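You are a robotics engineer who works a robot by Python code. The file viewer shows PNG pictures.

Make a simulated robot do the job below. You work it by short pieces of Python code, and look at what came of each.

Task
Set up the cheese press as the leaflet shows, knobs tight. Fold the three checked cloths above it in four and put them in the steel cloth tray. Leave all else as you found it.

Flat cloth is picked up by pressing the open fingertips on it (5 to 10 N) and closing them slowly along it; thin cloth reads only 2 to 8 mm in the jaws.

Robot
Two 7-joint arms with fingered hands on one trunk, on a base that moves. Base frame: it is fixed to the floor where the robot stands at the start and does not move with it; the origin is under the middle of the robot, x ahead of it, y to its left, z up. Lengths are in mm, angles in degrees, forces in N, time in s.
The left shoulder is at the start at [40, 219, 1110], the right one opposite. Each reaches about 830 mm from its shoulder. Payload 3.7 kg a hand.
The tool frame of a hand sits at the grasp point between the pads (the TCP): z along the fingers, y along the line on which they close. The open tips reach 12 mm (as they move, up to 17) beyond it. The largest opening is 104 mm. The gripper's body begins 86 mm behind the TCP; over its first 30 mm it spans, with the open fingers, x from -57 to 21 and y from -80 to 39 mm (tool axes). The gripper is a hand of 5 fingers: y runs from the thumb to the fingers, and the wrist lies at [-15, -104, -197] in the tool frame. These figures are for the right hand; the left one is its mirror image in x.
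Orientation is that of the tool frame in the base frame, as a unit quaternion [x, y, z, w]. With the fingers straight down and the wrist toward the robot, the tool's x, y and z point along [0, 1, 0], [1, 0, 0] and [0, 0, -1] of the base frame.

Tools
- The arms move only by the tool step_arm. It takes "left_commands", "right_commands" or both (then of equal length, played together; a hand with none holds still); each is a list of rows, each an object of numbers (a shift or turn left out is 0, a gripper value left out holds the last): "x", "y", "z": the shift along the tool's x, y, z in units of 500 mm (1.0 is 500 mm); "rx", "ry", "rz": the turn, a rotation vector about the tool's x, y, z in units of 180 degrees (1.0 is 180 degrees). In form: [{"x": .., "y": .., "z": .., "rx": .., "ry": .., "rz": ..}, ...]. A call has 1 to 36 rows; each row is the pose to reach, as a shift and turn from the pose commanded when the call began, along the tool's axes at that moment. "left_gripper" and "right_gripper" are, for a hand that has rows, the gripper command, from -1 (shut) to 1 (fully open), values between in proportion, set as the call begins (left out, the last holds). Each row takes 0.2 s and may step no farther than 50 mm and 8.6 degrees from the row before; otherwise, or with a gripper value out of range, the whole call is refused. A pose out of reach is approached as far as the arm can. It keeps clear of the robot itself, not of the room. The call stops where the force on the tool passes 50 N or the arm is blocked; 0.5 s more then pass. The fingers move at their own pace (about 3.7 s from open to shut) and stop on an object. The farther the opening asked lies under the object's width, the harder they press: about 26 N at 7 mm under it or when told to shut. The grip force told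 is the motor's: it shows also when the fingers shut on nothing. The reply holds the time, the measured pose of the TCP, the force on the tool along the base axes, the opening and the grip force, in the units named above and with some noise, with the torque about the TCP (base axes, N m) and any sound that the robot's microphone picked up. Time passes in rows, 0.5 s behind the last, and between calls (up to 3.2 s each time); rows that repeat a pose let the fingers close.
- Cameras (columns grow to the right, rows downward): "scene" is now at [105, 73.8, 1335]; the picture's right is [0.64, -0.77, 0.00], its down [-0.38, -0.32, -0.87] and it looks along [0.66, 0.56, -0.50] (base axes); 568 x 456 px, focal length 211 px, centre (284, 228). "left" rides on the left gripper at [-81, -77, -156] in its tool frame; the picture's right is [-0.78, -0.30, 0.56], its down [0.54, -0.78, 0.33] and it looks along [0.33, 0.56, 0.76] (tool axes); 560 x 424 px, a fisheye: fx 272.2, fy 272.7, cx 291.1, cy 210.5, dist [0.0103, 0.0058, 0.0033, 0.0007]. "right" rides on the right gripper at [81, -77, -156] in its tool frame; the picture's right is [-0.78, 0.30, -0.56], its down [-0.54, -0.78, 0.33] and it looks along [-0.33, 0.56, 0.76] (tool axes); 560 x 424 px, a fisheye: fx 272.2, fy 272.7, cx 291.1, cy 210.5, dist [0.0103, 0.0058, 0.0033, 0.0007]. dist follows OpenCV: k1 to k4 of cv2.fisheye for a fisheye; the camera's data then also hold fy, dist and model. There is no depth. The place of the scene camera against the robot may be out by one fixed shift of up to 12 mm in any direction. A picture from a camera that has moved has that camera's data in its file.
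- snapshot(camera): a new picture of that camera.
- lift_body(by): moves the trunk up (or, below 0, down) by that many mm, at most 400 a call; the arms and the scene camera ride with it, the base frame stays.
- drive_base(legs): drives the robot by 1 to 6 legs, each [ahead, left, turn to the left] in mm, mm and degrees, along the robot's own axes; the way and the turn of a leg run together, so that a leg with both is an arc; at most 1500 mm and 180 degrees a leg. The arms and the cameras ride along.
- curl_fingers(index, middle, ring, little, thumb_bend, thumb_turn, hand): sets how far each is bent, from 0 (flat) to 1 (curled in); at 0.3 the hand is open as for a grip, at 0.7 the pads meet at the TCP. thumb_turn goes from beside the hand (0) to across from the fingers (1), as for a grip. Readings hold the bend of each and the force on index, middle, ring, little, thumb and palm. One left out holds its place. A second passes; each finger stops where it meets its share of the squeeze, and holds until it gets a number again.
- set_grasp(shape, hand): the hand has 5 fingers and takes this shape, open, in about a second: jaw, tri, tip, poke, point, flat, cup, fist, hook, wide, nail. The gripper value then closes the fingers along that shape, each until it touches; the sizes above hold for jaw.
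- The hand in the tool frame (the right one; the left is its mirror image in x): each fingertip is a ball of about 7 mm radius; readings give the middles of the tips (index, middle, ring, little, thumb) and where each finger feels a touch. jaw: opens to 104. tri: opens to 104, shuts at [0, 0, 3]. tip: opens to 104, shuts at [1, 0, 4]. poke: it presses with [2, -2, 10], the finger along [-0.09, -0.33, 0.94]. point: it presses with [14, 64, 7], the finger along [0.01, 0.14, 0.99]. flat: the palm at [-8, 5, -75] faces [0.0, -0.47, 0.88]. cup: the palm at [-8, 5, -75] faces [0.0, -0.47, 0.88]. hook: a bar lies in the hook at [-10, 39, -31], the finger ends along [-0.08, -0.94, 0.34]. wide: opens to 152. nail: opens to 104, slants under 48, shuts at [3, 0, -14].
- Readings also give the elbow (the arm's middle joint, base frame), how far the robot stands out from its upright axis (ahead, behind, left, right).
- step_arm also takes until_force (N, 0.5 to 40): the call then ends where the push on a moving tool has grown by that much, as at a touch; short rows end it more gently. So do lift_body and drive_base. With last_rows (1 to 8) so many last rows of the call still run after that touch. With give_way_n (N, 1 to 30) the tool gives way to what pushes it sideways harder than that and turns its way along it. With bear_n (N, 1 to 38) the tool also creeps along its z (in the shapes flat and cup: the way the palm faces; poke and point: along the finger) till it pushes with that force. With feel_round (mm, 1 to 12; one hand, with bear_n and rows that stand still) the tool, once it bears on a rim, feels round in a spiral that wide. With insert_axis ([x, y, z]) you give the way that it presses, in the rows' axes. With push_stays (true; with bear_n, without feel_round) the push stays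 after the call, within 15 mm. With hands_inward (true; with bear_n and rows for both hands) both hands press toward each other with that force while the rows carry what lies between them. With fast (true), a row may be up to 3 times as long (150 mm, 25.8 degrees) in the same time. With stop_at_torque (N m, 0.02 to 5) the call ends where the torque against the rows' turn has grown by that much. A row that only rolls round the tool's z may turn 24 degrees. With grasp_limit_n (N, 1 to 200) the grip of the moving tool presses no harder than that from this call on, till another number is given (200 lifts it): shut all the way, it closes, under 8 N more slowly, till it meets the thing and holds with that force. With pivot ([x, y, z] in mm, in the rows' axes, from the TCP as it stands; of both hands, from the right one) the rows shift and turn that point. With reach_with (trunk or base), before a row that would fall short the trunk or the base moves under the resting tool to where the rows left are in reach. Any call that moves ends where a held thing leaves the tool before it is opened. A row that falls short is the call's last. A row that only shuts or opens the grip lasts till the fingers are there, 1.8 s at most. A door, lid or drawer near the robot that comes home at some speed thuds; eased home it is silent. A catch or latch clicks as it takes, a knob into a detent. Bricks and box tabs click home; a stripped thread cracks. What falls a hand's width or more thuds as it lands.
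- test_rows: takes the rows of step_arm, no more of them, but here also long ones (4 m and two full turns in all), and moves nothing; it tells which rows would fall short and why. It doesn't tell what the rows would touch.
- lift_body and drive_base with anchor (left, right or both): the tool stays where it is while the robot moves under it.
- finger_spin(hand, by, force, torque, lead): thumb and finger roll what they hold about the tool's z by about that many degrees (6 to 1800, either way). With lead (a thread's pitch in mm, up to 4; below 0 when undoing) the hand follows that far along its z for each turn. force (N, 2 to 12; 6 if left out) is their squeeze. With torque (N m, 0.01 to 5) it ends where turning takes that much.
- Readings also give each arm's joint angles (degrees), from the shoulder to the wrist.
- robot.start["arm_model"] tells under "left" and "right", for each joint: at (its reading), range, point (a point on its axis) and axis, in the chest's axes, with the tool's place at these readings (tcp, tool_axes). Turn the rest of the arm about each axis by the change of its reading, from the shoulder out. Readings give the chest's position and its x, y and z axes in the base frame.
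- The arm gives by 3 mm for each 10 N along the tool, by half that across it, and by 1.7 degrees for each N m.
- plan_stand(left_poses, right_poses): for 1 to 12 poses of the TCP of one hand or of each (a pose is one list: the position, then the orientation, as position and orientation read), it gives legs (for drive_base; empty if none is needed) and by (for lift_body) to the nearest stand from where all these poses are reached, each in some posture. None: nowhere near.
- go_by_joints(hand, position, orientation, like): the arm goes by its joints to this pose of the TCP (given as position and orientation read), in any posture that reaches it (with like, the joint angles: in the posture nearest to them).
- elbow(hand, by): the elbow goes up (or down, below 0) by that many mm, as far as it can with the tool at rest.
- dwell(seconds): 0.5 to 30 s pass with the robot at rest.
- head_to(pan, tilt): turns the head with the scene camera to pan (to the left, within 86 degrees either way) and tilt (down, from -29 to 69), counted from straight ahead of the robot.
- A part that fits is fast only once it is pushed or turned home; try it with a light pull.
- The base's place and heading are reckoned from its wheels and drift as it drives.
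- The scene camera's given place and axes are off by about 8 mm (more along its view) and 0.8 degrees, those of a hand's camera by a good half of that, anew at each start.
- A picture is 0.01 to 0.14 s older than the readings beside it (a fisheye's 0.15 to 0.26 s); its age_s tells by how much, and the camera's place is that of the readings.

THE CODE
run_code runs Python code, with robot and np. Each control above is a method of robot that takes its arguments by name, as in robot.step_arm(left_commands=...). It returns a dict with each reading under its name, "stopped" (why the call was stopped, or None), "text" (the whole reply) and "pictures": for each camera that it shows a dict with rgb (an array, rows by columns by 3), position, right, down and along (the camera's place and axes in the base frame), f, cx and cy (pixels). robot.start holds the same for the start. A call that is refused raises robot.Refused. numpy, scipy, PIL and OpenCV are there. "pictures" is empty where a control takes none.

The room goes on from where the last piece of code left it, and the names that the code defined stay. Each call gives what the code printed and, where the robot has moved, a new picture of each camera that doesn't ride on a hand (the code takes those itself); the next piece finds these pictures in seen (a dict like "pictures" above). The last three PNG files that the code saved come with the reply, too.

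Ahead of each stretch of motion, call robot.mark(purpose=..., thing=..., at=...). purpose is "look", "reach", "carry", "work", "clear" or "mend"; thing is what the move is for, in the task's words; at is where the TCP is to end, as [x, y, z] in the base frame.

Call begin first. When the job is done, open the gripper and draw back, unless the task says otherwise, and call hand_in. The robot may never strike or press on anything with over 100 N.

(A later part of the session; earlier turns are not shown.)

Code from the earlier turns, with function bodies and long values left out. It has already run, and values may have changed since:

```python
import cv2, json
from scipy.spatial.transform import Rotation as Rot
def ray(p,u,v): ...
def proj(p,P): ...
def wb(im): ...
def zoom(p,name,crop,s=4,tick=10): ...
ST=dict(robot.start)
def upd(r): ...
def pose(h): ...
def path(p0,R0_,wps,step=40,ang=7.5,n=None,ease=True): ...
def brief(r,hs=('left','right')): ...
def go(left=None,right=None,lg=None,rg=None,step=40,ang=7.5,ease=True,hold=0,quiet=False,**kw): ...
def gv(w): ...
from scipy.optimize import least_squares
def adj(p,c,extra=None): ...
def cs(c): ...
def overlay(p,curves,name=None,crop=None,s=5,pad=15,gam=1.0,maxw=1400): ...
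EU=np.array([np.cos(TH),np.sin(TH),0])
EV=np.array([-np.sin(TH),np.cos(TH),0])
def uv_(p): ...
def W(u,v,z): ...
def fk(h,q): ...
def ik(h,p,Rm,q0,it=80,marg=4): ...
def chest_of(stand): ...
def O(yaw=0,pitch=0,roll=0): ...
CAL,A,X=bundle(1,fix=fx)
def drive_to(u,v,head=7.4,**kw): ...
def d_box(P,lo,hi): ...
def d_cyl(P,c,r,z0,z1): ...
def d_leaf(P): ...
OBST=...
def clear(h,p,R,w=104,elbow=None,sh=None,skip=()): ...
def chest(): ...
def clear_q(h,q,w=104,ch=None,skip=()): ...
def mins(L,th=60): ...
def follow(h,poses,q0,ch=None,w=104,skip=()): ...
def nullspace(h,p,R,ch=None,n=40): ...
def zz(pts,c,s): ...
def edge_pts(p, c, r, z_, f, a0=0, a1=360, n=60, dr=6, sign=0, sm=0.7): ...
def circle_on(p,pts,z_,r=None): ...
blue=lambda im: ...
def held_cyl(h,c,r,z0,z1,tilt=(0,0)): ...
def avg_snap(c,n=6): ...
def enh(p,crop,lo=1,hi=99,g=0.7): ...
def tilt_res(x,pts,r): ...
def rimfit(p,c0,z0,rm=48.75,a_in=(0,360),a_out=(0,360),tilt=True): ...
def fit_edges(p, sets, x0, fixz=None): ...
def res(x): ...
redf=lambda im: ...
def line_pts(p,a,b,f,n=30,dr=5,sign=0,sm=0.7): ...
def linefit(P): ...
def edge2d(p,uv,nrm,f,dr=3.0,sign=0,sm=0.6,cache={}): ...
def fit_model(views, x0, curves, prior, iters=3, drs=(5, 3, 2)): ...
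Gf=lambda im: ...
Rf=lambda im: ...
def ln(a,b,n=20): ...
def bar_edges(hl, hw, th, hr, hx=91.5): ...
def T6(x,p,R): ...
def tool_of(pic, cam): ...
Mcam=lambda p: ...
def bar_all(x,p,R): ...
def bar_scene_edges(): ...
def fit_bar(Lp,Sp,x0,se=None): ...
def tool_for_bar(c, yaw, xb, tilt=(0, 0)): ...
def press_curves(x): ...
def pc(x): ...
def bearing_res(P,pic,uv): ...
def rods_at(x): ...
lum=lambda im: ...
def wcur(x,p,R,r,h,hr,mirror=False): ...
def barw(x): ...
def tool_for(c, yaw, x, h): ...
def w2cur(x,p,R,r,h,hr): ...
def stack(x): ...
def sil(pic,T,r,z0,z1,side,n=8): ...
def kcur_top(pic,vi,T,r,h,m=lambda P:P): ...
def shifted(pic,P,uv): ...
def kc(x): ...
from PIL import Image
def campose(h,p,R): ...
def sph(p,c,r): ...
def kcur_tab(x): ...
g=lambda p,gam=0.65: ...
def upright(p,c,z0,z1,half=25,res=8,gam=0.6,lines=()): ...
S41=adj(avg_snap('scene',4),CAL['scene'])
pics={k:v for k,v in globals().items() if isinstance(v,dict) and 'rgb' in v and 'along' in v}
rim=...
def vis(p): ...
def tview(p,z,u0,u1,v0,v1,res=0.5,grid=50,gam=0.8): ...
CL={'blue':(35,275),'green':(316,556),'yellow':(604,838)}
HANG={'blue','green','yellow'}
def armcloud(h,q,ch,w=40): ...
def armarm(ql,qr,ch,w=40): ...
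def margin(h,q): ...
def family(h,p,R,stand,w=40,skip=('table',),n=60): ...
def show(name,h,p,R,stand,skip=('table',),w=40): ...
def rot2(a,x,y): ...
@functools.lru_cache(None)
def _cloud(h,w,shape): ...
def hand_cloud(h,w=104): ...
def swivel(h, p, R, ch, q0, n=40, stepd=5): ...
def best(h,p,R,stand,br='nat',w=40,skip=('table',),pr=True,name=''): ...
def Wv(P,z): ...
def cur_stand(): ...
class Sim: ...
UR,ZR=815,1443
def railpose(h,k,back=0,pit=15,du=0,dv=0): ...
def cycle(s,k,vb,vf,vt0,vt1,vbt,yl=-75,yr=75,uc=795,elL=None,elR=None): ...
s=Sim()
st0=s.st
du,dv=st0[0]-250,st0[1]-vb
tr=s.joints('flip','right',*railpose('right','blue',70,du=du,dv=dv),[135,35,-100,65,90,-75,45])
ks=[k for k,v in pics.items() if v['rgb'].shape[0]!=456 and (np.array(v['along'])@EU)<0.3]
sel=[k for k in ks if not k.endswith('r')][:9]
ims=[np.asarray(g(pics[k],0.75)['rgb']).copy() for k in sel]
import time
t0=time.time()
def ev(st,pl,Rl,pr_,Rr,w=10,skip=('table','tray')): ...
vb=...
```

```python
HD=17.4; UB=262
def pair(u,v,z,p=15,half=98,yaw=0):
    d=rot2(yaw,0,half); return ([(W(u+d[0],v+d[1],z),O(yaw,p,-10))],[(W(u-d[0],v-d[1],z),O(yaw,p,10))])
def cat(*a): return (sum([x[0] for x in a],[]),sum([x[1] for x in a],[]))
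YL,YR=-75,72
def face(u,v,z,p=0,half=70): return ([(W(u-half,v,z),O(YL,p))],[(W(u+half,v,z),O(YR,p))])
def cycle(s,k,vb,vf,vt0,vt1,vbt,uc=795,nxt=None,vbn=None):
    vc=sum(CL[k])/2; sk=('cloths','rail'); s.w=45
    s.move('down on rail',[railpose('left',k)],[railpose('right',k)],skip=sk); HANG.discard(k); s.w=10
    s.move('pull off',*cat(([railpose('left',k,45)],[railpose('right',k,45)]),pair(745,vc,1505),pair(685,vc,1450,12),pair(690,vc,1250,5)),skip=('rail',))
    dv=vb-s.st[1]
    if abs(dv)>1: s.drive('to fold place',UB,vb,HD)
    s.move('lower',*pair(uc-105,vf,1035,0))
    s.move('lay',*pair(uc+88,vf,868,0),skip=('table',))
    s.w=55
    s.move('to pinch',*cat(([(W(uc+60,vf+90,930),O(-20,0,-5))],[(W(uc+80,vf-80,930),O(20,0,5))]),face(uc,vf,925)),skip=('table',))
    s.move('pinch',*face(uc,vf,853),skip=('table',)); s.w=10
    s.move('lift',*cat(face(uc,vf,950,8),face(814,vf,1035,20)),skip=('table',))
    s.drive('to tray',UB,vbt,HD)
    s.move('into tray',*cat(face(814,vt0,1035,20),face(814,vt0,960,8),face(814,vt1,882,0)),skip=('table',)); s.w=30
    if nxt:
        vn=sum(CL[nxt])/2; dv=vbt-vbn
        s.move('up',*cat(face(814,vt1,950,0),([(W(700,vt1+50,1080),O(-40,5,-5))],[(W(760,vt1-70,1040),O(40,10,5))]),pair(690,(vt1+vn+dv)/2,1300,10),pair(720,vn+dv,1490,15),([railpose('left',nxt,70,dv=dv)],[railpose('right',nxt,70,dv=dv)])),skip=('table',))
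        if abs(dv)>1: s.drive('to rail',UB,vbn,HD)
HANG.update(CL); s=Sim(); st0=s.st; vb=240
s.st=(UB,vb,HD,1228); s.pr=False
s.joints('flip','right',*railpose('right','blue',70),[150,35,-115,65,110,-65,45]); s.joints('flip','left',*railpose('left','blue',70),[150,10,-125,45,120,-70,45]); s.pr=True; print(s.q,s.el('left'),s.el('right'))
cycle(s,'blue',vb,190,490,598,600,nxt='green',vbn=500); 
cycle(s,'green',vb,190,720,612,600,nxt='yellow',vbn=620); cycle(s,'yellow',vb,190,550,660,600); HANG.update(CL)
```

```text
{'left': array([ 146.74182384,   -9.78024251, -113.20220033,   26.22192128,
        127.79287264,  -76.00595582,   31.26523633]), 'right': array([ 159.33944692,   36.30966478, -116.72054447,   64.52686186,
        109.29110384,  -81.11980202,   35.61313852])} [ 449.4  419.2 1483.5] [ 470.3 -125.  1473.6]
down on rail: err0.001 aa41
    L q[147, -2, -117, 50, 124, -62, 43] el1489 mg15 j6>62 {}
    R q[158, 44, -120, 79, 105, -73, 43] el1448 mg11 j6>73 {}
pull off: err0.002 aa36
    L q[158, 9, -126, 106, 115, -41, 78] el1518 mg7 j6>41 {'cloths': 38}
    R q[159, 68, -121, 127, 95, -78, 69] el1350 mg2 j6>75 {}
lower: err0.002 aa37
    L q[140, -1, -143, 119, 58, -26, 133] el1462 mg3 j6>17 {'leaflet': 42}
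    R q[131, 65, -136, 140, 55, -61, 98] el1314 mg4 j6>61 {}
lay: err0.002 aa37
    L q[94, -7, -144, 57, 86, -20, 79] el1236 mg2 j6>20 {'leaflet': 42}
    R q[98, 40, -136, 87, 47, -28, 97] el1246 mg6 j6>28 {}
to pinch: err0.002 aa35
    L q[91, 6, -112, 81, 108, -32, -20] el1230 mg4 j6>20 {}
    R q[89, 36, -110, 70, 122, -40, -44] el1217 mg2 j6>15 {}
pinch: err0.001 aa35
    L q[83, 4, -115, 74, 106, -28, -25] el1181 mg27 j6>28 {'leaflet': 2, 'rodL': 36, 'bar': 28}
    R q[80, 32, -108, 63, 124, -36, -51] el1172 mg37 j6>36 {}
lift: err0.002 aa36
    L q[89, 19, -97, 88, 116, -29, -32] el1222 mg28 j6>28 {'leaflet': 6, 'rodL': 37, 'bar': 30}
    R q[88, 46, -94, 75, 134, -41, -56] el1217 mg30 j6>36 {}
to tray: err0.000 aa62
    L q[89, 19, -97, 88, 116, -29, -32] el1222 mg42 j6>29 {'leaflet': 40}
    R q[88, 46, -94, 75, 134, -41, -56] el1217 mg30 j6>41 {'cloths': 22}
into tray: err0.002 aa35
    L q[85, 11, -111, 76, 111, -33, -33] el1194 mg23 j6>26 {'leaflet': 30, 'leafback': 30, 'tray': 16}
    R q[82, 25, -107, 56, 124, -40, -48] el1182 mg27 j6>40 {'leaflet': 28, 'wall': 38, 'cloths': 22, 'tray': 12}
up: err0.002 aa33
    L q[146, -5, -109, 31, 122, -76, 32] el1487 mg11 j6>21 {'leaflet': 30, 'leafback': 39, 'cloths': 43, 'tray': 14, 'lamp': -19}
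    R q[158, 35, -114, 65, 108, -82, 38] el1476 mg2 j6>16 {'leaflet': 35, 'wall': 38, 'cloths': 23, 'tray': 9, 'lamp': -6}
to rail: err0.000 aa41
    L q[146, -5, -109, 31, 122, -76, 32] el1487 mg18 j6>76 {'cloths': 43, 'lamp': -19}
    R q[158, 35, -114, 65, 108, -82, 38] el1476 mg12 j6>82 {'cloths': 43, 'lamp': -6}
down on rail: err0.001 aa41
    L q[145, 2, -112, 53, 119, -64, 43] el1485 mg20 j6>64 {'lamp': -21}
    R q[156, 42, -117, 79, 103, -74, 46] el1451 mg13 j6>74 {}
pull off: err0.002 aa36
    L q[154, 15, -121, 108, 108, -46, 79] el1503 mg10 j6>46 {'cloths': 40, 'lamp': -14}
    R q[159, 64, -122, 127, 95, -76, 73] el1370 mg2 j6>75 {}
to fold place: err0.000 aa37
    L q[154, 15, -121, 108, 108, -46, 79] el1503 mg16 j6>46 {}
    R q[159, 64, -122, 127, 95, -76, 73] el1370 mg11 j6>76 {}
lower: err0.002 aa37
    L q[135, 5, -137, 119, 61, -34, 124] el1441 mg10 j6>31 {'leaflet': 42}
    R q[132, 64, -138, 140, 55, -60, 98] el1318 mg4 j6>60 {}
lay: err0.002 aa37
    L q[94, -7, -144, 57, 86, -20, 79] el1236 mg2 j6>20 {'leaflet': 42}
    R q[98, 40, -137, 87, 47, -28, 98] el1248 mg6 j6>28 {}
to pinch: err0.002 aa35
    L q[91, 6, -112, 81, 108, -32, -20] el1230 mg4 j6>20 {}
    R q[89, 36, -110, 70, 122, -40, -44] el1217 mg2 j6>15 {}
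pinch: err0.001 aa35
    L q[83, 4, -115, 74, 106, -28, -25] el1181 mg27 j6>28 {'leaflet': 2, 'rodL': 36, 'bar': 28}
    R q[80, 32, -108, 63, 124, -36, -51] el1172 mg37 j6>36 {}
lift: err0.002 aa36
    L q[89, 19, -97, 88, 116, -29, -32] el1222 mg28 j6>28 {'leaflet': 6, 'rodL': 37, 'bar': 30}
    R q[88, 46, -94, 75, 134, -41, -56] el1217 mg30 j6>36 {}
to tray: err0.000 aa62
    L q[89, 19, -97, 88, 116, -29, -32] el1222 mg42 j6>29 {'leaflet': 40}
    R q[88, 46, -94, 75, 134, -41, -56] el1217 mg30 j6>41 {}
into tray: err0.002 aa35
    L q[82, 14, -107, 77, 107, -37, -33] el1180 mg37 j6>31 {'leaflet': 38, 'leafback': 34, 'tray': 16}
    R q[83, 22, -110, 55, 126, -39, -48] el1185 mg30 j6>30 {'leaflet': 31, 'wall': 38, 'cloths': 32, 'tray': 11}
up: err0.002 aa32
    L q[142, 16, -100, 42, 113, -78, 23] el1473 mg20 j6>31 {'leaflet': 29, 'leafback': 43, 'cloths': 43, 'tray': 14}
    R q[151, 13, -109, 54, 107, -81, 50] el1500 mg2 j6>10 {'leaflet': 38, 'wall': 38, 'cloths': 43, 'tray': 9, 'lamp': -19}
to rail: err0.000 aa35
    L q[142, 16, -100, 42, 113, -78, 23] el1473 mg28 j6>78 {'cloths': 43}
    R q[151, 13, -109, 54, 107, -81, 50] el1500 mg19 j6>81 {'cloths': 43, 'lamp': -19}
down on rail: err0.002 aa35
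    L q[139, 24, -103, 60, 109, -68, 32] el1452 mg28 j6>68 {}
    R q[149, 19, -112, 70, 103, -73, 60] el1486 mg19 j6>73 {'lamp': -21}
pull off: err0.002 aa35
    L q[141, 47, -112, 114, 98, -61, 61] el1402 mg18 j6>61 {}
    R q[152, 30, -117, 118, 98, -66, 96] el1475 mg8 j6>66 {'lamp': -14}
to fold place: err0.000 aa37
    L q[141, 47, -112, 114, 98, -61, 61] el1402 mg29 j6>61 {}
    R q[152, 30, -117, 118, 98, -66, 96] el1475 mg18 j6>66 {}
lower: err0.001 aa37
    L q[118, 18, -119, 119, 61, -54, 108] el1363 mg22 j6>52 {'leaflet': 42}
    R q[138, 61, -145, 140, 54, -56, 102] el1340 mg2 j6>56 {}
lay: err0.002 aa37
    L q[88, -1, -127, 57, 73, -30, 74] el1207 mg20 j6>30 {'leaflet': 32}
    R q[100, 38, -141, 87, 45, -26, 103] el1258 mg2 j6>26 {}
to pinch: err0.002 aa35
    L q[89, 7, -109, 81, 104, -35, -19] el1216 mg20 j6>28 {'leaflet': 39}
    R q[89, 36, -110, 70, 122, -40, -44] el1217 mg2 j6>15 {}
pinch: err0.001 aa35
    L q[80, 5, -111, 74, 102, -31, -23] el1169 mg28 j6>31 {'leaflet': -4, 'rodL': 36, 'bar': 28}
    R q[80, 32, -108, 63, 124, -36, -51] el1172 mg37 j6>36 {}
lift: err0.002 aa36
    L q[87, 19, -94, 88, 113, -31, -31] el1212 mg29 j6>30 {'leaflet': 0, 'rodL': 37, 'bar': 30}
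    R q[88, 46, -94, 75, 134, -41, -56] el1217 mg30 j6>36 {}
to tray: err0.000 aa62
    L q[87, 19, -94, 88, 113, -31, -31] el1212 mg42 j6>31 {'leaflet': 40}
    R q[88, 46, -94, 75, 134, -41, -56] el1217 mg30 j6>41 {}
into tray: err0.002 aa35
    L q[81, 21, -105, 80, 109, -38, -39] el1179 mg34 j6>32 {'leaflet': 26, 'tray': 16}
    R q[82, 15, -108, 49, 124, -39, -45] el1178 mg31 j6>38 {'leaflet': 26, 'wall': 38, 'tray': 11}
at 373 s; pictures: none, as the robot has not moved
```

```python
def cycle(s,k,vb,vf,vt0,vt1,vbt,uc=795,nxt=None,stn=None,eL=None):
    vc=sum(CL[k])/2; sk=('cloths','rail'); s.w=45
    s.move('down on rail',[railpose('left',k)],[railpose('right',k)],skip=sk); HANG.discard(k); s.w=10
    s.move('pull off',*cat(([railpose('left',k,45)],[railpose('right',k,45)]),pair(745,vc,1505),pair(690,vc,1450,12),pair(695,vc,1250,5)),skip=('rail',))
    dv=vb-s.st[1]
    if abs(dv)>1: s.drive('to fold place',UB,vb,7.4)
    s.move('lower',*pair(uc-105,vf,1035,0))
    s.move('lay',*pair(uc+88,vf,868,0),skip=('table',))
    s.w=55
    s.move('to pinch',*cat(([(W(uc+60,vf+90,930),O(-20,0,-5))],[(W(uc+80,vf-80,930),O(20,0,5))]),face(uc,vf,925)),skip=('table',))
    if eL: s.elbow('left',eL)
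    s.move('pinch',*face(uc,vf,853),skip=('table',)); s.w=10
    s.move('lift',*cat(face(uc,vf,950,8),face(814,vf,1035,20)),skip=('table',))
    s.drive('to tray',UB,vbt,HD)
    s.move('into tray',*cat(face(814,vt0,1035,20),face(814,vt0,960,8),face(814,vt1,882,0)),skip=('table',)); s.w=30
HANG.update(CL); s=Sim(); st0=s.st; vb=240; du,dv=st0[0]-UB,st0[1]-vb
s.drive('lift',st0[0],st0[1],7.4,1225)
likeR=[140,33,-92,60,97,-80,32]; likeL=[150,-5,-118,40,125,-68,35]
tr=s.joints('flip','right',*railpose('right','blue',62,du=du,dv=dv),likeR); print(tr[::4].round().tolist())
tr=s.joints('left up','left',*railpose('left','blue',62,du=du,dv=dv),likeL); print(tr[::4].round().tolist())
s.drive('drive in',UB,vb)
cycle(s,'blue',vb,180,490,598,600); HANG.update(CL)
```

```text
lift: err0.000 aa86
    L q[98, 17, -78, 118, 58, -84, 72] el1273 mg26 j6>84 {}
    R q[132, 68, -120, 122, -103, 68, -124] el1307 mg22 j6>68 {}
flip: err0.000 aa40
    L q[98, 17, -78, 118, 58, -84, 72] el1273 mg26 j6>84 {}
    R q[142, 28, -92, 56, 98, -85, 34] el1454 mg22 j6>2 {}
[[570.0, 7.0, 1120.0], [601.0, 149.0, 1250.0], [644.0, 185.0, 1461.0], [694.0, 101.0, 1618.0], [735.0, 4.0, 1636.0], [732.0, 7.0, 1561.0], [654.0, 103.0, 1503.0]]
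left up: err0.001 aa37
    L q[153, 4, -121, 46, 126, -72, 41] el1504 mg17 j6>72 {}
    R q[142, 28, -92, 56, 98, -85, 34] el1454 mg28 j6>85 {}
[[530.0, 211.0, 1145.0], [565.0, 225.0, 1153.0], [599.0, 242.0, 1182.0], [630.0, 258.0, 1230.0], [654.0, 274.0, 1301.0], [665.0, 289.0, 1392.0], [654.0, 303.0, 1503.0]]
drive in: err0.000 aa41
    L q[153, 4, -121, 46, 126, -72, 41] el1504 mg17 j6>72 {'cloths': 36}
    R q[142, 28, -92, 56, 98, -85, 34] el1454 mg28 j6>85 {'cloths': 36}
down on rail: err0.001 aa41
    L q[153, 8, -124, 62, 122, -62, 49] el1502 mg17 j6>62 {}
    R q[138, 35, -94, 70, 95, -78, 40] el1426 mg28 j6>78 {}
pull off: err0.002 aa36
    L q[163, 16, -132, 112, 113, -44, 82] el1518 mg2 j6>44 {'cloths': 38}
    R q[135, 58, -99, 120, 91, -76, 67] el1354 mg21 j6>76 {}
lower: err0.002 aa37
    L q[141, 8, -145, 126, 57, -34, 136] el1461 mg2 j6>25 {'leaflet': 43}
    R q[111, 56, -114, 132, 57, -62, 90] el1287 mg12 j6>62 {}
lay: err0.001 aa37
    L q[99, 5, -145, 70, 65, -23, 102] el1258 mg2 j6>23 {'leaflet': 42}
    R q[87, 31, -119, 76, 58, -32, 74] el1203 mg14 j6>32 {}
to pinch: err0.002 aa35
    L q[99, 15, -122, 91, 105, -23, -9] el1264 mg2 j6>11 {}
    R q[82, 21, -97, 56, 117, -50, -49] el1182 mg26 j6>30 {}
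pinch: err0.001 aa35
    L q[91, 12, -125, 85, 102, -18, -10] el1218 mg22 j6>18 {'leaflet': 40, 'rodL': 33, 'bar': 28}
    R q[74, 17, -96, 47, 118, -47, -57] el1140 mg40 j6>47 {}
lift: err0.002 aa36
    L q[96, 30, -106, 98, 113, -21, -23] el1252 mg22 j6>17 {'leaflet': 35, 'rodL': 33, 'bar': 30}
    R q[82, 29, -83, 61, 128, -50, -58] el1189 mg36 j6>47 {}
to tray: err0.000 aa62
    L q[96, 30, -106, 98, 113, -21, -23] el1252 mg41 j6>21 {'leaflet': 31}
    R q[82, 29, -83, 61, 128, -50, -58] el1189 mg36 j6>50 {'leaflet': 34, 'wall': 42, 'cloths': 28}
into tray: err0.002 aa35
    L q[86, 11, -112, 76, 113, -33, -33] el1196 mg23 j6>19 {'leaflet': 28, 'leafback': 30, 'tray': 16}
    R q[78, 26, -97, 57, 113, -44, -44] el1161 mg34 j6>44 {'leaflet': 13, 'wall': 38, 'cloths': 22, 'tray': 12}
at 373 s; pictures: none, as the robot has not moved
```

```python
robot.mark(purpose='reach',thing='blue checked cloth',at=railpose('right','blue')[0].tolist())
r=upd(robot.set_grasp(shape='tri',hand='right')); r=upd(robot.set_grasp(shape='tri',hand='left'))
print(r['right_fingertips'],r['left_fingertips'])
r=upd(robot.lift_body(by=30)); print(r['stopped'],cur_stand())
st0=cur_stand(); du,dv=st0[0]-UB,st0[1]-vb
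s=Sim(); s.w=104
likeR=[146,33,-100,60,102,-80,32]; likeL=[146,0,-110,44,116,-75,38]
pR_,RR_=railpose('right','blue',62,du=du,dv=dv); pL_,RL_=railpose('left','blue',62,du=du,dv=dv)
s.joints('flip','right',pR_,RR_,likeR); s.joints('left up','left',pL_,RL_,likeL)
try:
    r=upd(robot.go_by_joints(hand='right',position=pR_.tolist(),orientation=RR_.as_quat().tolist(),like=s.q['right'].tolist())); brief(r,('right',))
    r=upd(robot.go_by_joints(hand='left',position=pL_.tolist(),orientation=RL_.as_quat().tolist(),like=s.q['left'].tolist())); brief(r,('left',))
except robot.Refused as e: print('refused',e)
print(cur_stand())
L50=cs('left'); R50=cs('right'); S50=cs('scene')
Image.fromarray(np.hstack([L50['rgb'],R50['rgb']]).astype(np.uint8)).resize((1680,636),Image.LANCZOS).save('l.png')
```

```text
[[7.6, 59.1, 3.2], [-8.5, 58.7, 2.8], [-25.5, -7.0, -54.9], [-35.6, -7.5, -62.0], [-0.3, -60.1, 1.4]] [[-8.2, 57.6, 2.9], [8.3, 53.8, 5.1], [25.1, -6.7, -55.5], [34.8, -8.4, -62.1], [-0.4, -58.7, 1.6]]
None (np.float64(117.4), np.float64(288.2), np.float64(7.388673714858726), np.float64(1222.8))
flip: err0.000 aa27
    L q[98, 17, -78, 118, 58, -84, 72] el1270 mg26 j6>84 {}
    R q[146, 27, -99, 55, 104, -82, 33] el1461 mg22 j6>1 {}
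left up: err0.001 aa36
    L q[149, 5, -111, 45, 116, -76, 42] el1494 mg21 j6>76 {}
    R q[146, 27, -99, 55, 104, -82, 33] el1461 mg24 j6>82 {}
t 382.2 stopped: None
right p [635.6, 186.0, 1502.9] y [0.96 0.12 0.26] z [ 0.23  0.2  -0.95] F [-0.1, 0.0, 0.5] T [-0.02, 0.03, 0.01] w 104.0 gf 0.2 ff [0.0, 0.1, 0.0, 0.0, 0.0, 0.0] q [149.3, 27.3, -106.9, 55.7, 110.0, -78.6, 31.5] el [312.9, -17.0, 1471.0]
t 384.9 stopped: None
left p [610.4, 384.9, 1503.0] y [0.96 0.12 0.26] z [ 0.28 -0.14 -0.95] F [-0.2, -0.5, -0.2] T [0.04, -0.06, 0.06] w 98.7 gf 0.0 ff [0.0, 0.0, 0.1, 0.0, 0.0, 0.0] q [147.4, 5.1, -105.2, 44.5, 110.5, -78.3, 42.9] el [261.2, 555.9, 1488.0]
(np.float64(117.5), np.float64(289.1), np.float64(7.388673714858726), np.float64(1222.9))
at 385 s; pictures: scene, l.png
```

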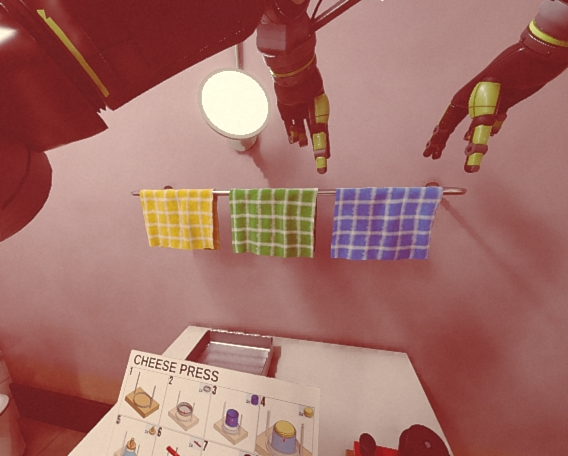

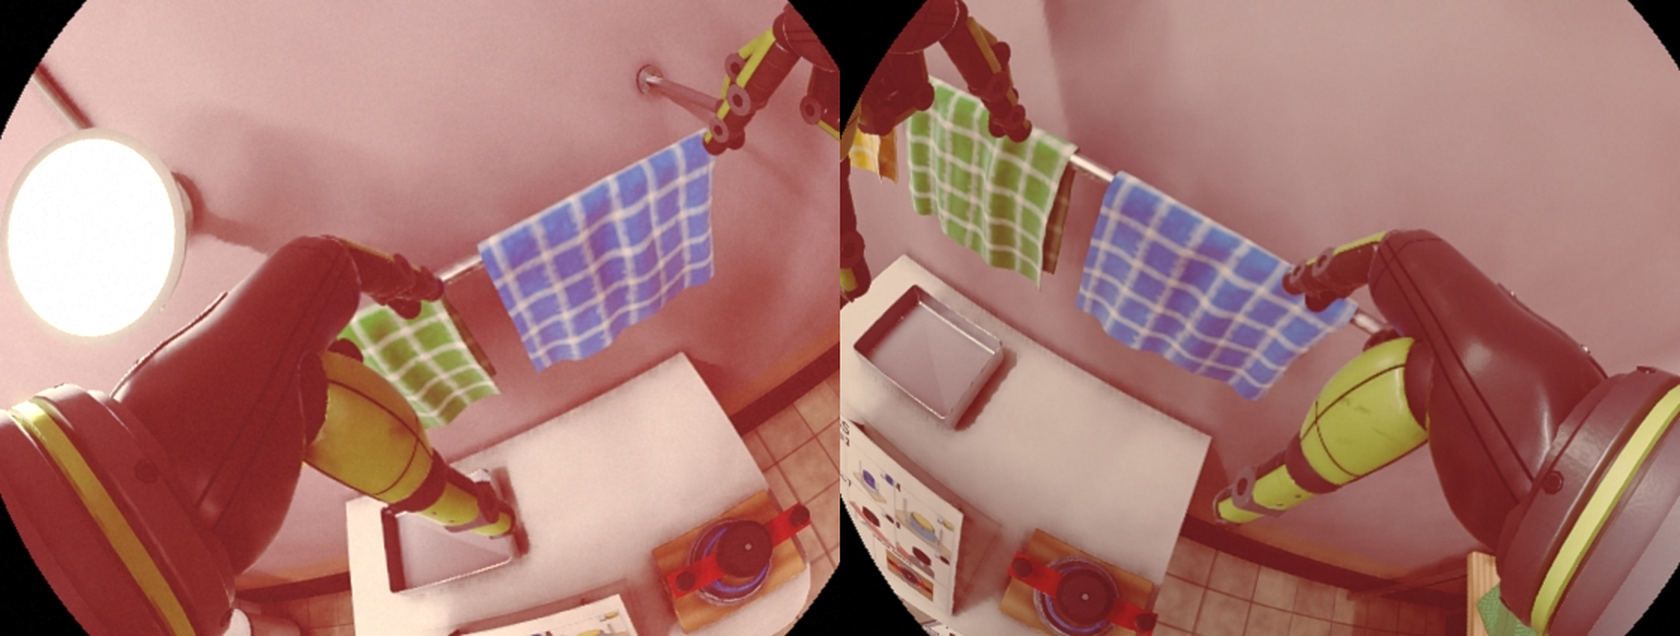

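```python
rimL=np.array([(0,222),(8,185),(40,146),(90,127),(135,137),(168,170),(186,222),(181,272),(155,320),(100,347),(40,330),(8,290)],float)/1.5
def lampc(x):
    n=np.array([-np.cos(x[3])*np.cos(x[4]),np.sin(x[4]),-np.sin(x[3])*np.cos(x[4])]); a=np.cross(n,[0,1,0]);a/=np.linalg.norm(a);b=np.cross(n,a); th=np.linspace(0,2*np.pi,240)
    Q=x[:3]+x[5]*(np.outer(np.cos(th),a)+np.outer(np.sin(th),b)); return Q,np.array([W(*q) for q in Q])
def res(x):
    P=lampc(x)[1]; return np.concatenate([np.linalg.norm(proj(p,P)[None]-e[:,None],axis=2).min(1) for p,e in((S41,rim),(L50,rimL))])
sx=least_squares(res,[850,540,1660,0.3,0,90.],loss='soft_l1',x_scale=[10,10,10,.1,.1,10]); Q=lampc(sx.x)[0]; print(sx.x.round(2),np.abs(res(sx.x)).mean(),Q.min(0),Q.max(0),Q[np.argmin(Q[:,2])])
LQ=np.vstack([Q[::6]*t+(1-t)*sx.x[:3] for t in (1,.7,.35)])
OBST['lamp']=lambda P:np.linalg.norm(P[:,None]-LQ[None],axis=2).min(1)-8
s=Sim(); s.w=104; s.drive('drive in',UB,vb)
r=drive_to(UB,vb); print(ST['clock'],cur_stand())
r=upd(robot.dwell(seconds=0.5)) if False else None
L51=adj(avg_snap('left',3),CAL['left']); R51=adj(avg_snap('right',3),CAL['right']); S51=adj(avg_snap('scene',3),CAL['scene'])
Image.fromarray(L51['rgb'].astype(np.uint8)).resize((1120,848),Image.LANCZOS).save('l.png')
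Image.fromarray(R51['rgb'].astype(np.uint8)).resize((1120,848),Image.LANCZOS).save('r.png')
print(uv_(pose('left')[0]),uv_(pose('right')[0]))
```

```text
[ 8.12850e+02  5.20660e+02  1.66559e+03 -1.80000e-01 -5.20000e-01
  9.00400e+01] 1.3844969135956253 [ 766.22478105  442.35714117 1576.6605626 ] [ 859.47502218  598.96166782 1754.51665303] [ 800.14851067  514.49009456 1576.6605626 ]
drive in: err0.000 aa42
    L q[147, 5, -105, 44, 110, -78, 43] el1489 mg23 j6>78 {}
    R q[149, 27, -107, 55, 110, -79, 31] el1470 mg21 j6>79 {}
drive [146.9 -48.9   0. ] None (array([256.1, 243.5]), 7.2)
387.1 (np.float64(263.5), np.float64(239.7), np.float64(7.3254324285470656), np.float64(1223.1))
[ 801.4  253.2 1502.2] [ 801.1   52.8 1501.8]
at 387 s; pictures: scene, l.png, r.png
```

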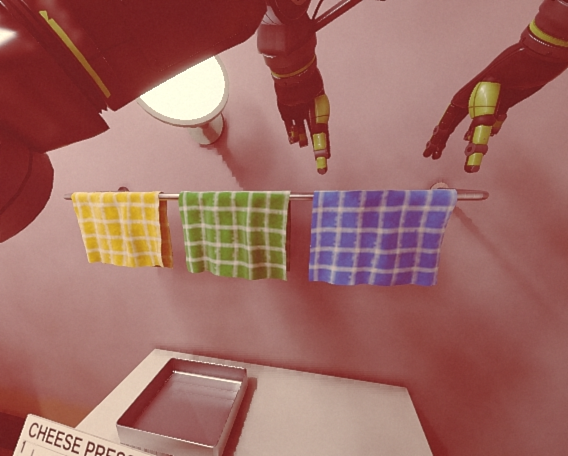

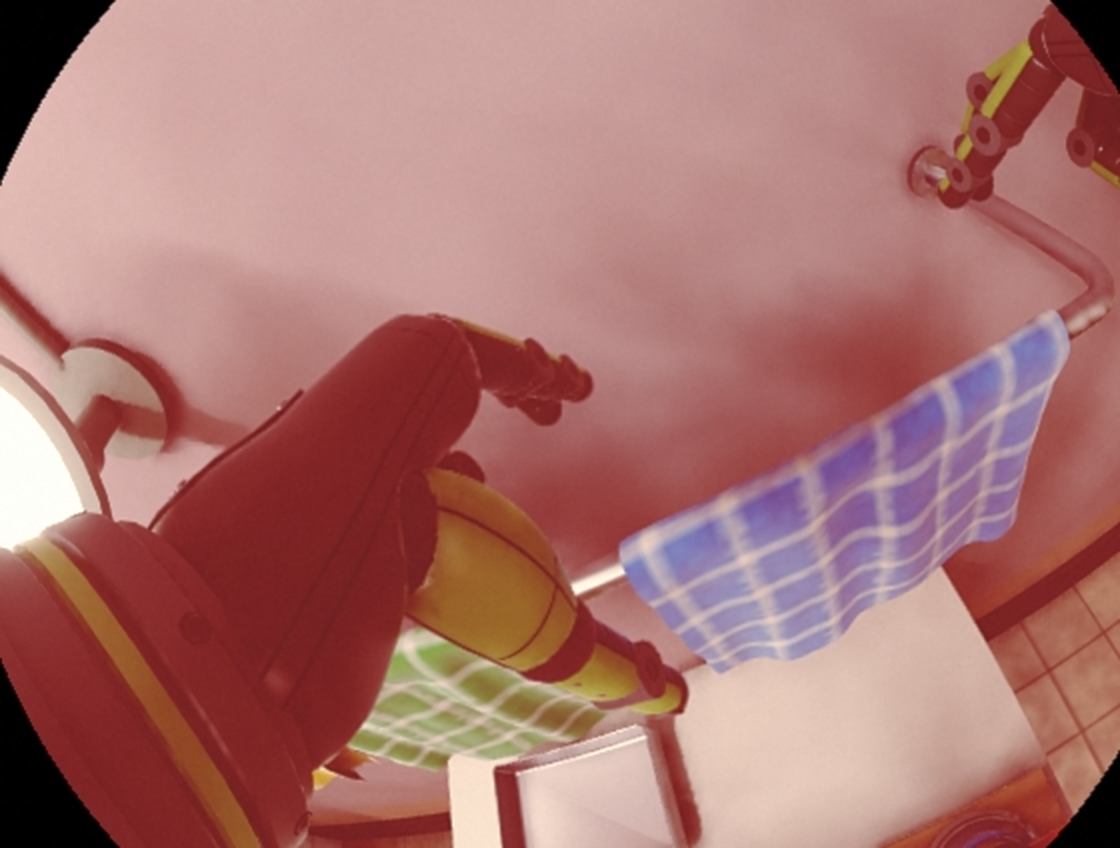

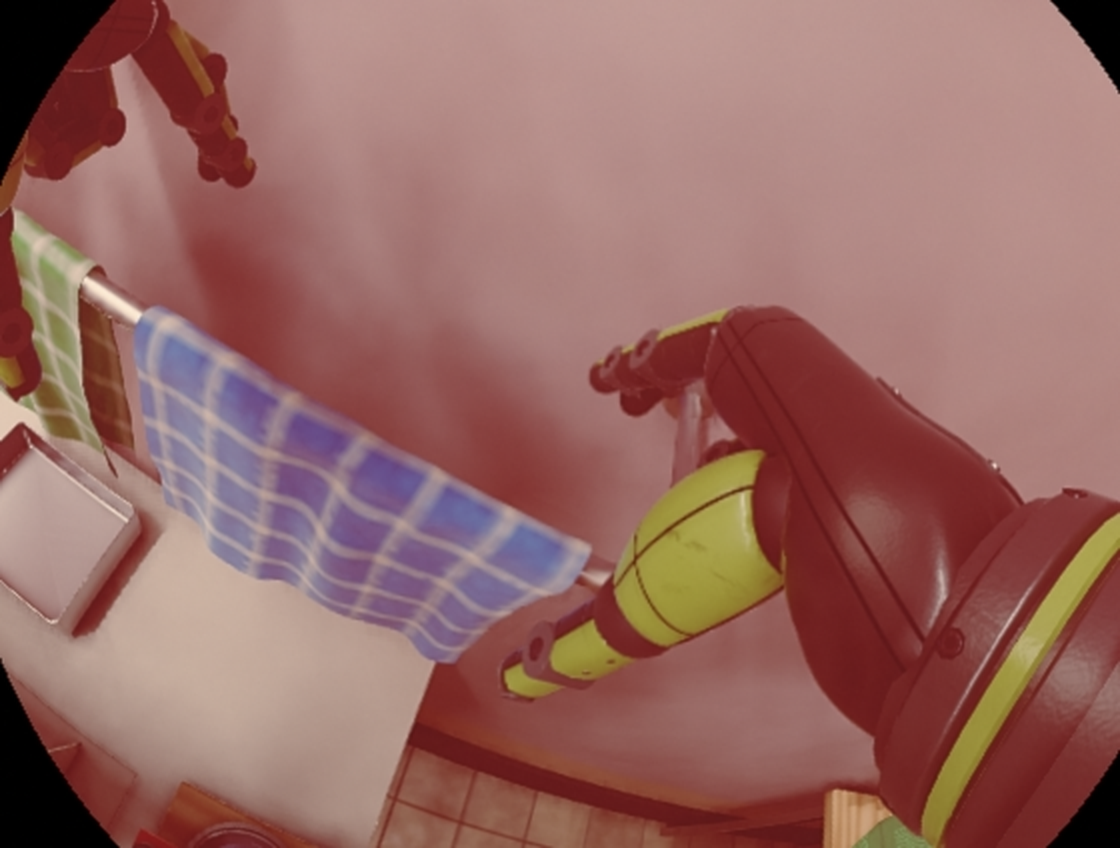

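```python
def zc(p,P,half=22,s=11,gam=0.8,curves=None):
    c=proj(p,np.atleast_2d(P))[0].round().astype(int); crop=(c[0]-half,c[1]-half,c[0]+half,c[1]+half)
    return overlay(p,curves,None,crop=crop,s=s,gam=gam) if curves else zoom(g(p,gam),None,crop,s)
def railcur(p,u,z,v0,v1,r=6.5,n=8):
    c=W(u,(v0+v1)/2,z); d=c-p['position']; d=d-EV*(d@EV); d/=np.linalg.norm(d); e=np.cross(EV,d)
    return [ln(W(u,v0,z)+sg*r*e,W(u,v1,z)+sg*r*e,n) for sg in (1,-1)]
A=[zc(p,W(815,285,1440),curves=railcur(p,815,1440,280,312)) for p in (L50,L51,R50)]
B=[zc(p,W(815,285,1440),curves=railcur(p,815,1440,280,312)) for p in (R51,S51)]+[zc(R51,W(815,25,1440),curves=railcur(R51,815,1440,0,30))]
C_=[zc(p,W(815,25,1440),curves=railcur(p,815,1440,0,30)) for p in (R50,L51,S51)]
Image.fromarray(np.vstack([np.hstack(A),np.hstack(B),np.hstack(C_)])).save('s.png')
```

```text
at 387 s; pictures: s.png
```

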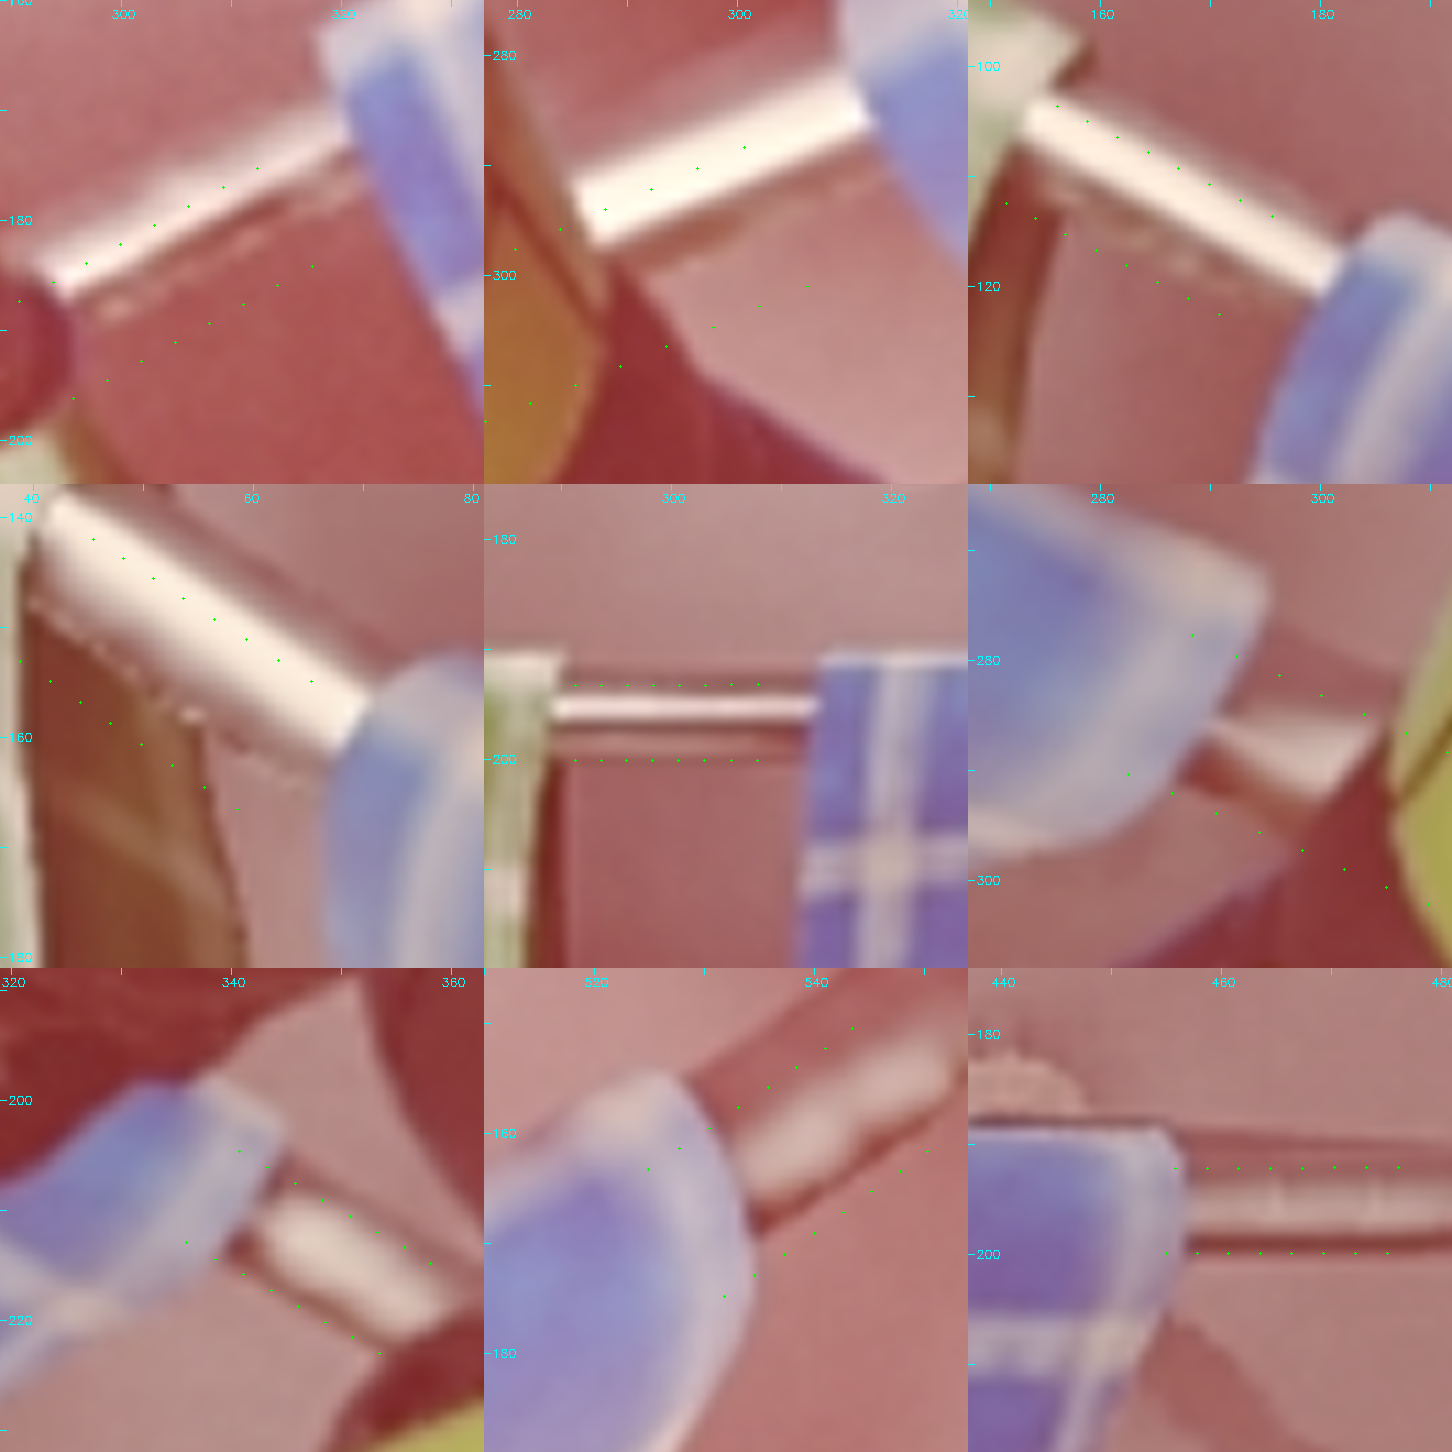

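```python
def on_rail(p,px,py,u,z):
    o,d=ray(p,px,py); A=np.stack([d,-EV],1); t=np.linalg.lstsq(A,W(u,0,z)-o,rcond=None)[0]; return round(t[1],1)
print('left edge',on_rail(L51,310,281,821,1448),on_rail(R51,73,155,821,1448),on_rail(S51,313.5,192,815,1445))
print('right edge',on_rail(R51,294,276,818,1448),on_rail(L51,530,157,818,1448),on_rail(S51,456.5,192,812,1445))
vL=np.mean([on_rail(L51,310,281,821,1448)]); vR=on_rail(R51,294,276,818,1448)
RL=O(-0.7,15,-10); RR=O(-0.7,15,10)
def ur(v): return 818.3+(v-15)*3.5/281
def at_rail(h,v,R,zc=1440.8,deep=2.5,dy=0): return W(ur(v),v,zc)-R.apply([0,-dy,deep])
pl=at_rail('left',vL-21,RL); pr_=at_rail('right',vR+21,RR,dy=2)
print(uv_(pl),uv_(pr_))
s=Sim(); s.w=60; s.move('down',[(pl,RL)],[(pr_,RR)],skip=('cloths','rail'))
robot.mark(purpose='reach',thing='blue checked cloth',at=pr_.tolist())
r=go(left=[(pl,RL)],right=[(pr_,RR)],lg=gv(48),rg=gv(48),step=9,hold=2)
L52=adj(avg_snap('left',3),CAL['left']); R52=adj(avg_snap('right',3),CAL['right']); S52=adj(avg_snap('scene',3),CAL['scene'])
a=zoom(g(L52,.75),None,(230,190,370,330),5); b=zoom(g(R52,.75),None,(210,190,350,330),5)
c=zoom(g(L52,.75),None,(450,60,560,200),5); d=zoom(g(R52,.75),None,(10,60,180,200),5)
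Image.fromarray(np.vstack([np.hstack([a,b]),np.hstack([c,d])])).save('l.png')
```

```text
left edge 267.9 269.3 269.5
right edge 27.4 24.1 30.9
[ 820.6  247.3 1443.2] [ 820.    48.  1443.7]
down: err0.001 aa40
    L q[144, 11, -108, 59, 107, -70, 51] el1478 mg23 j6>70 {}
    R q[146, 33, -110, 68, 106, -71, 38] el1449 mg21 j6>71 {}
t 389.1 stopped: None
left p [780.3, 350.6, 1443.4] y [0.96 0.11 0.26] z [ 0.27 -0.14 -0.95] F [-0.1, -0.5, -0.3] T [0.04, -0.02, 0.05] w 47.2 gf 0.1 ff [0.1, 0.0, 0.0, 0.0, 0.0, 0.0] q [143.9, 10.0, -106.2, 58.6, 105.8, -71.1, 51.2] el [422.0, 555.1, 1474.9]
right p [805.6, 153.5, 1443.6] y [0.96 0.12 0.26] z [ 0.23  0.2  -0.95] F [-0.2, 0.2, 0.4] T [-0.04, 0.03, 0.0] w 47.0 gf 0.0 ff [0.0, 0.0, 0.0, 0.0, 0.1, 0.0] q [145.6, 33.6, -107.8, 68.4, 105.2, -71.9, 37.8] el [472.1, -78.0, 1447.1]
  >> left joints allow a turn about the tool's z of: [70.0, -40.0]
  >> right joints allow a turn about the tool's z of: [80.0, -70.0]
at 389 s; pictures: scene, l.png
```

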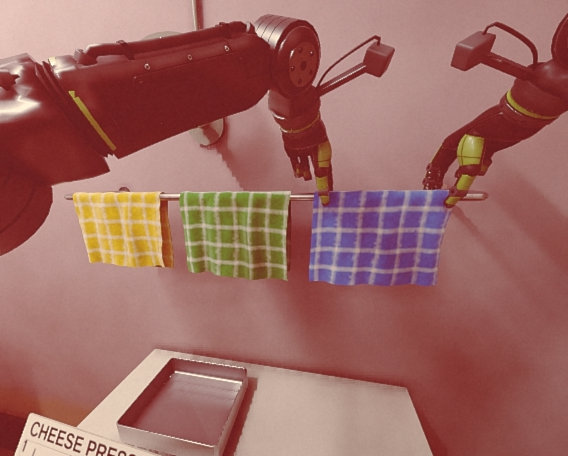

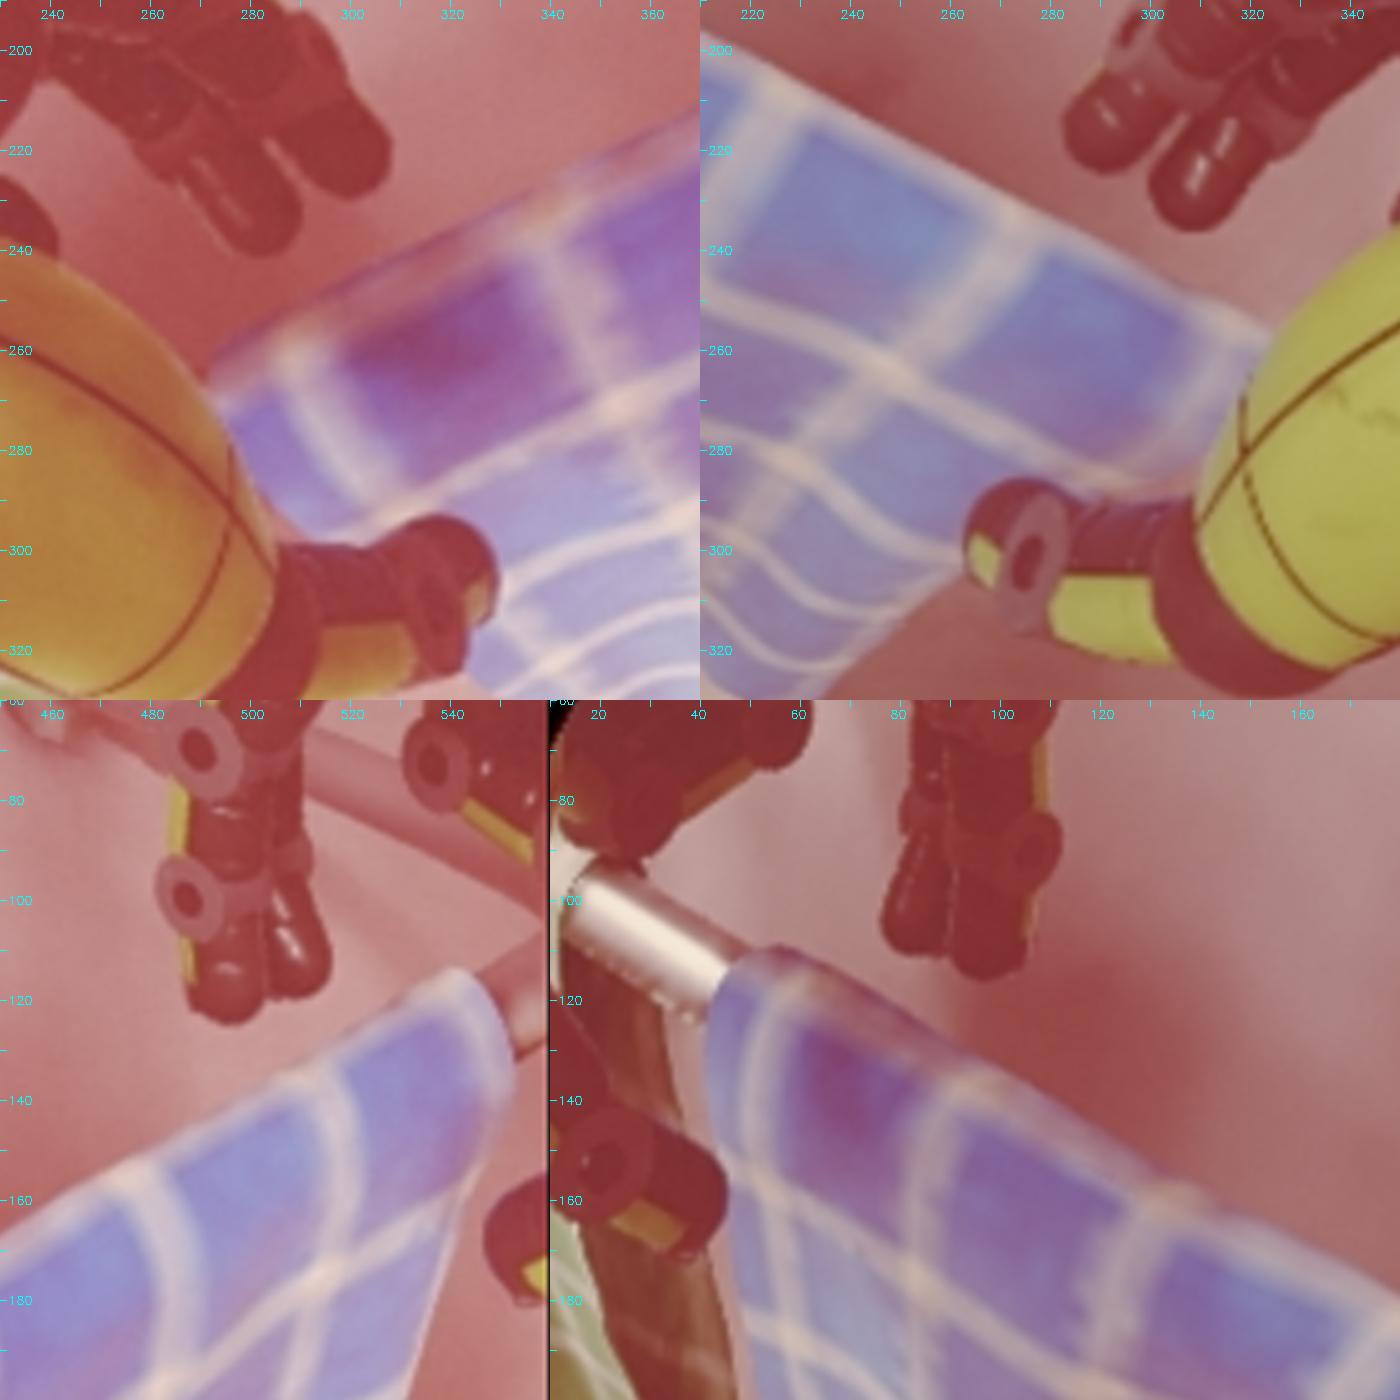

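```python
def both_pics(name='l.png',gam=.75):
    L=adj(avg_snap('left',2),CAL['left']); R=adj(avg_snap('right',2),CAL['right'])
    a=zoom(g(L,gam),None,(230,190,370,330),5); b=zoom(g(R,gam),None,(210,190,350,330),5)
    c=zoom(g(L,gam),None,(450,60,560,200),5); d=zoom(g(R,gam),None,(10,60,180,200),5)
    Image.fromarray(np.vstack([np.hstack([a,b]),np.hstack([c,d])])).save(name); return L,R
pl,Rl=pose('left'); pr_,Rr=pose('right')
r=go(left=[(pl,Rl)],right=[(pr_,Rr)],lg=-1,rg=-1,hold=4,grasp_limit_n=12)
print(r['left_fingertips'],r.get('left_touch')); print(r['right_fingertips'],r.get('right_touch'))
L53,R53=both_pics('r.png')
robot.mark(purpose='carry',thing='blue checked cloth',at=W(883,82,868).tolist())
up=O(0,15,0).apply([0,0,-1])
r=go(left=[(pl+up*24,Rl)],right=[(pr_+up*24,Rr)],step=1.7,ease=False,hold=1)
print(r['left_fingertips'],r.get('left_touch')); print(r['right_fingertips'],r.get('right_touch'))
L54,R54=both_pics('l.png')
```

```text
t 392.8 stopped: None
left p [779.5, 351.9, 1451.4] y [0.96 0.11 0.27] z [ 0.28 -0.15 -0.95] F [1.4, 0.2, 11.8] T [0.03, -0.13, 0.0] w 4.0 gf 4.4 ff [0.2, 0.9, 0.0, 0.0, 0.5, 0.0] q [144.2, 10.0, -105.9, 57.8, 105.7, -71.1, 50.8] el [420.2, 555.1, 1477.0]
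right p [805.8, 153.2, 1444.5] y [0.96 0.12 0.26] z [ 0.23  0.2  -0.95] F [2.8, -0.2, 2.1] T [-0.02, 0.02, 0.01] w 10.3 gf 11.8 ff [0.4, 0.0, 0.0, 0.1, 0.0, 0.1] q [145.6, 33.5, -107.8, 68.1, 105.2, -71.9, 37.7] el [473.0, -76.8, 1447.1]
  >> left joints allow a turn about the tool's z of: [70.0, -40.0]
  >> right joints allow a turn about the tool's z of: [80.0, -70.0]
[[-6.9, 8.8, 3.9], [9.0, 13.2, 5.1], [25.0, -7.4, -59.9], [36.8, -7.4, -66.3], [-1.0, -6.2, 1.4]] [None, [8.8, 7.8, 9.4], None, None, [1.1, -2.3, 7.8]]
[[9.6, 17.0, 4.8], [-8.7, 17.3, 7.3], [-24.6, -5.5, -65.2], [-36.9, -5.5, -70.5], [-0.3, -12.4, 3.1]] [[8.7, 9.9, 5.7], None, None, None, None]
t 396.4 stopped: None
left p [774.7, 348.6, 1458.5] y [0.96 0.11 0.25] z [ 0.26 -0.14 -0.95] F [0.0, -0.4, -0.1] T [0.04, -0.03, 0.04] w 0.2 gf 12.4 ff [0.2, 0.0, 0.1, 0.0, 0.1, 0.0] q [145.2, 8.1, -106.7, 54.1, 108.6, -73.1, 48.5] el [417.9, 543.8, 1479.0]
right p [798.5, 153.4, 1466.6] y [0.96 0.12 0.26] z [ 0.23  0.2  -0.95] F [-0.3, -0.1, 0.1] T [-0.01, 0.0, 0.02] w 3.4 gf 11.6 ff [0.0, 0.0, 0.0, 0.0, 0.0, 0.0] q [147.5, 31.1, -108.1, 63.4, 107.7, -74.2, 35.2] el [467.1, -66.1, 1456.1]
  >> left joints allow a turn about the tool's z of: [70.0, -40.0]
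  >> right joints allow a turn about the tool's z of: [70.0, -60.0]
[[-8.3, 6.5, 3.4], [9.1, 7.6, 3.2], [25.2, -5.1, -64.1], [36.8, -5.8, -68.9], [0.2, -4.5, 1.7]] None
[[9.2, 8.0, 2.4], [-8.7, 7.9, 3.6], [-24.6, -5.5, -65.2], [-36.9, -5.5, -70.5], [0.4, -2.6, 1.0]] None
at 396 s; pictures: scene, r.png, l.png
```

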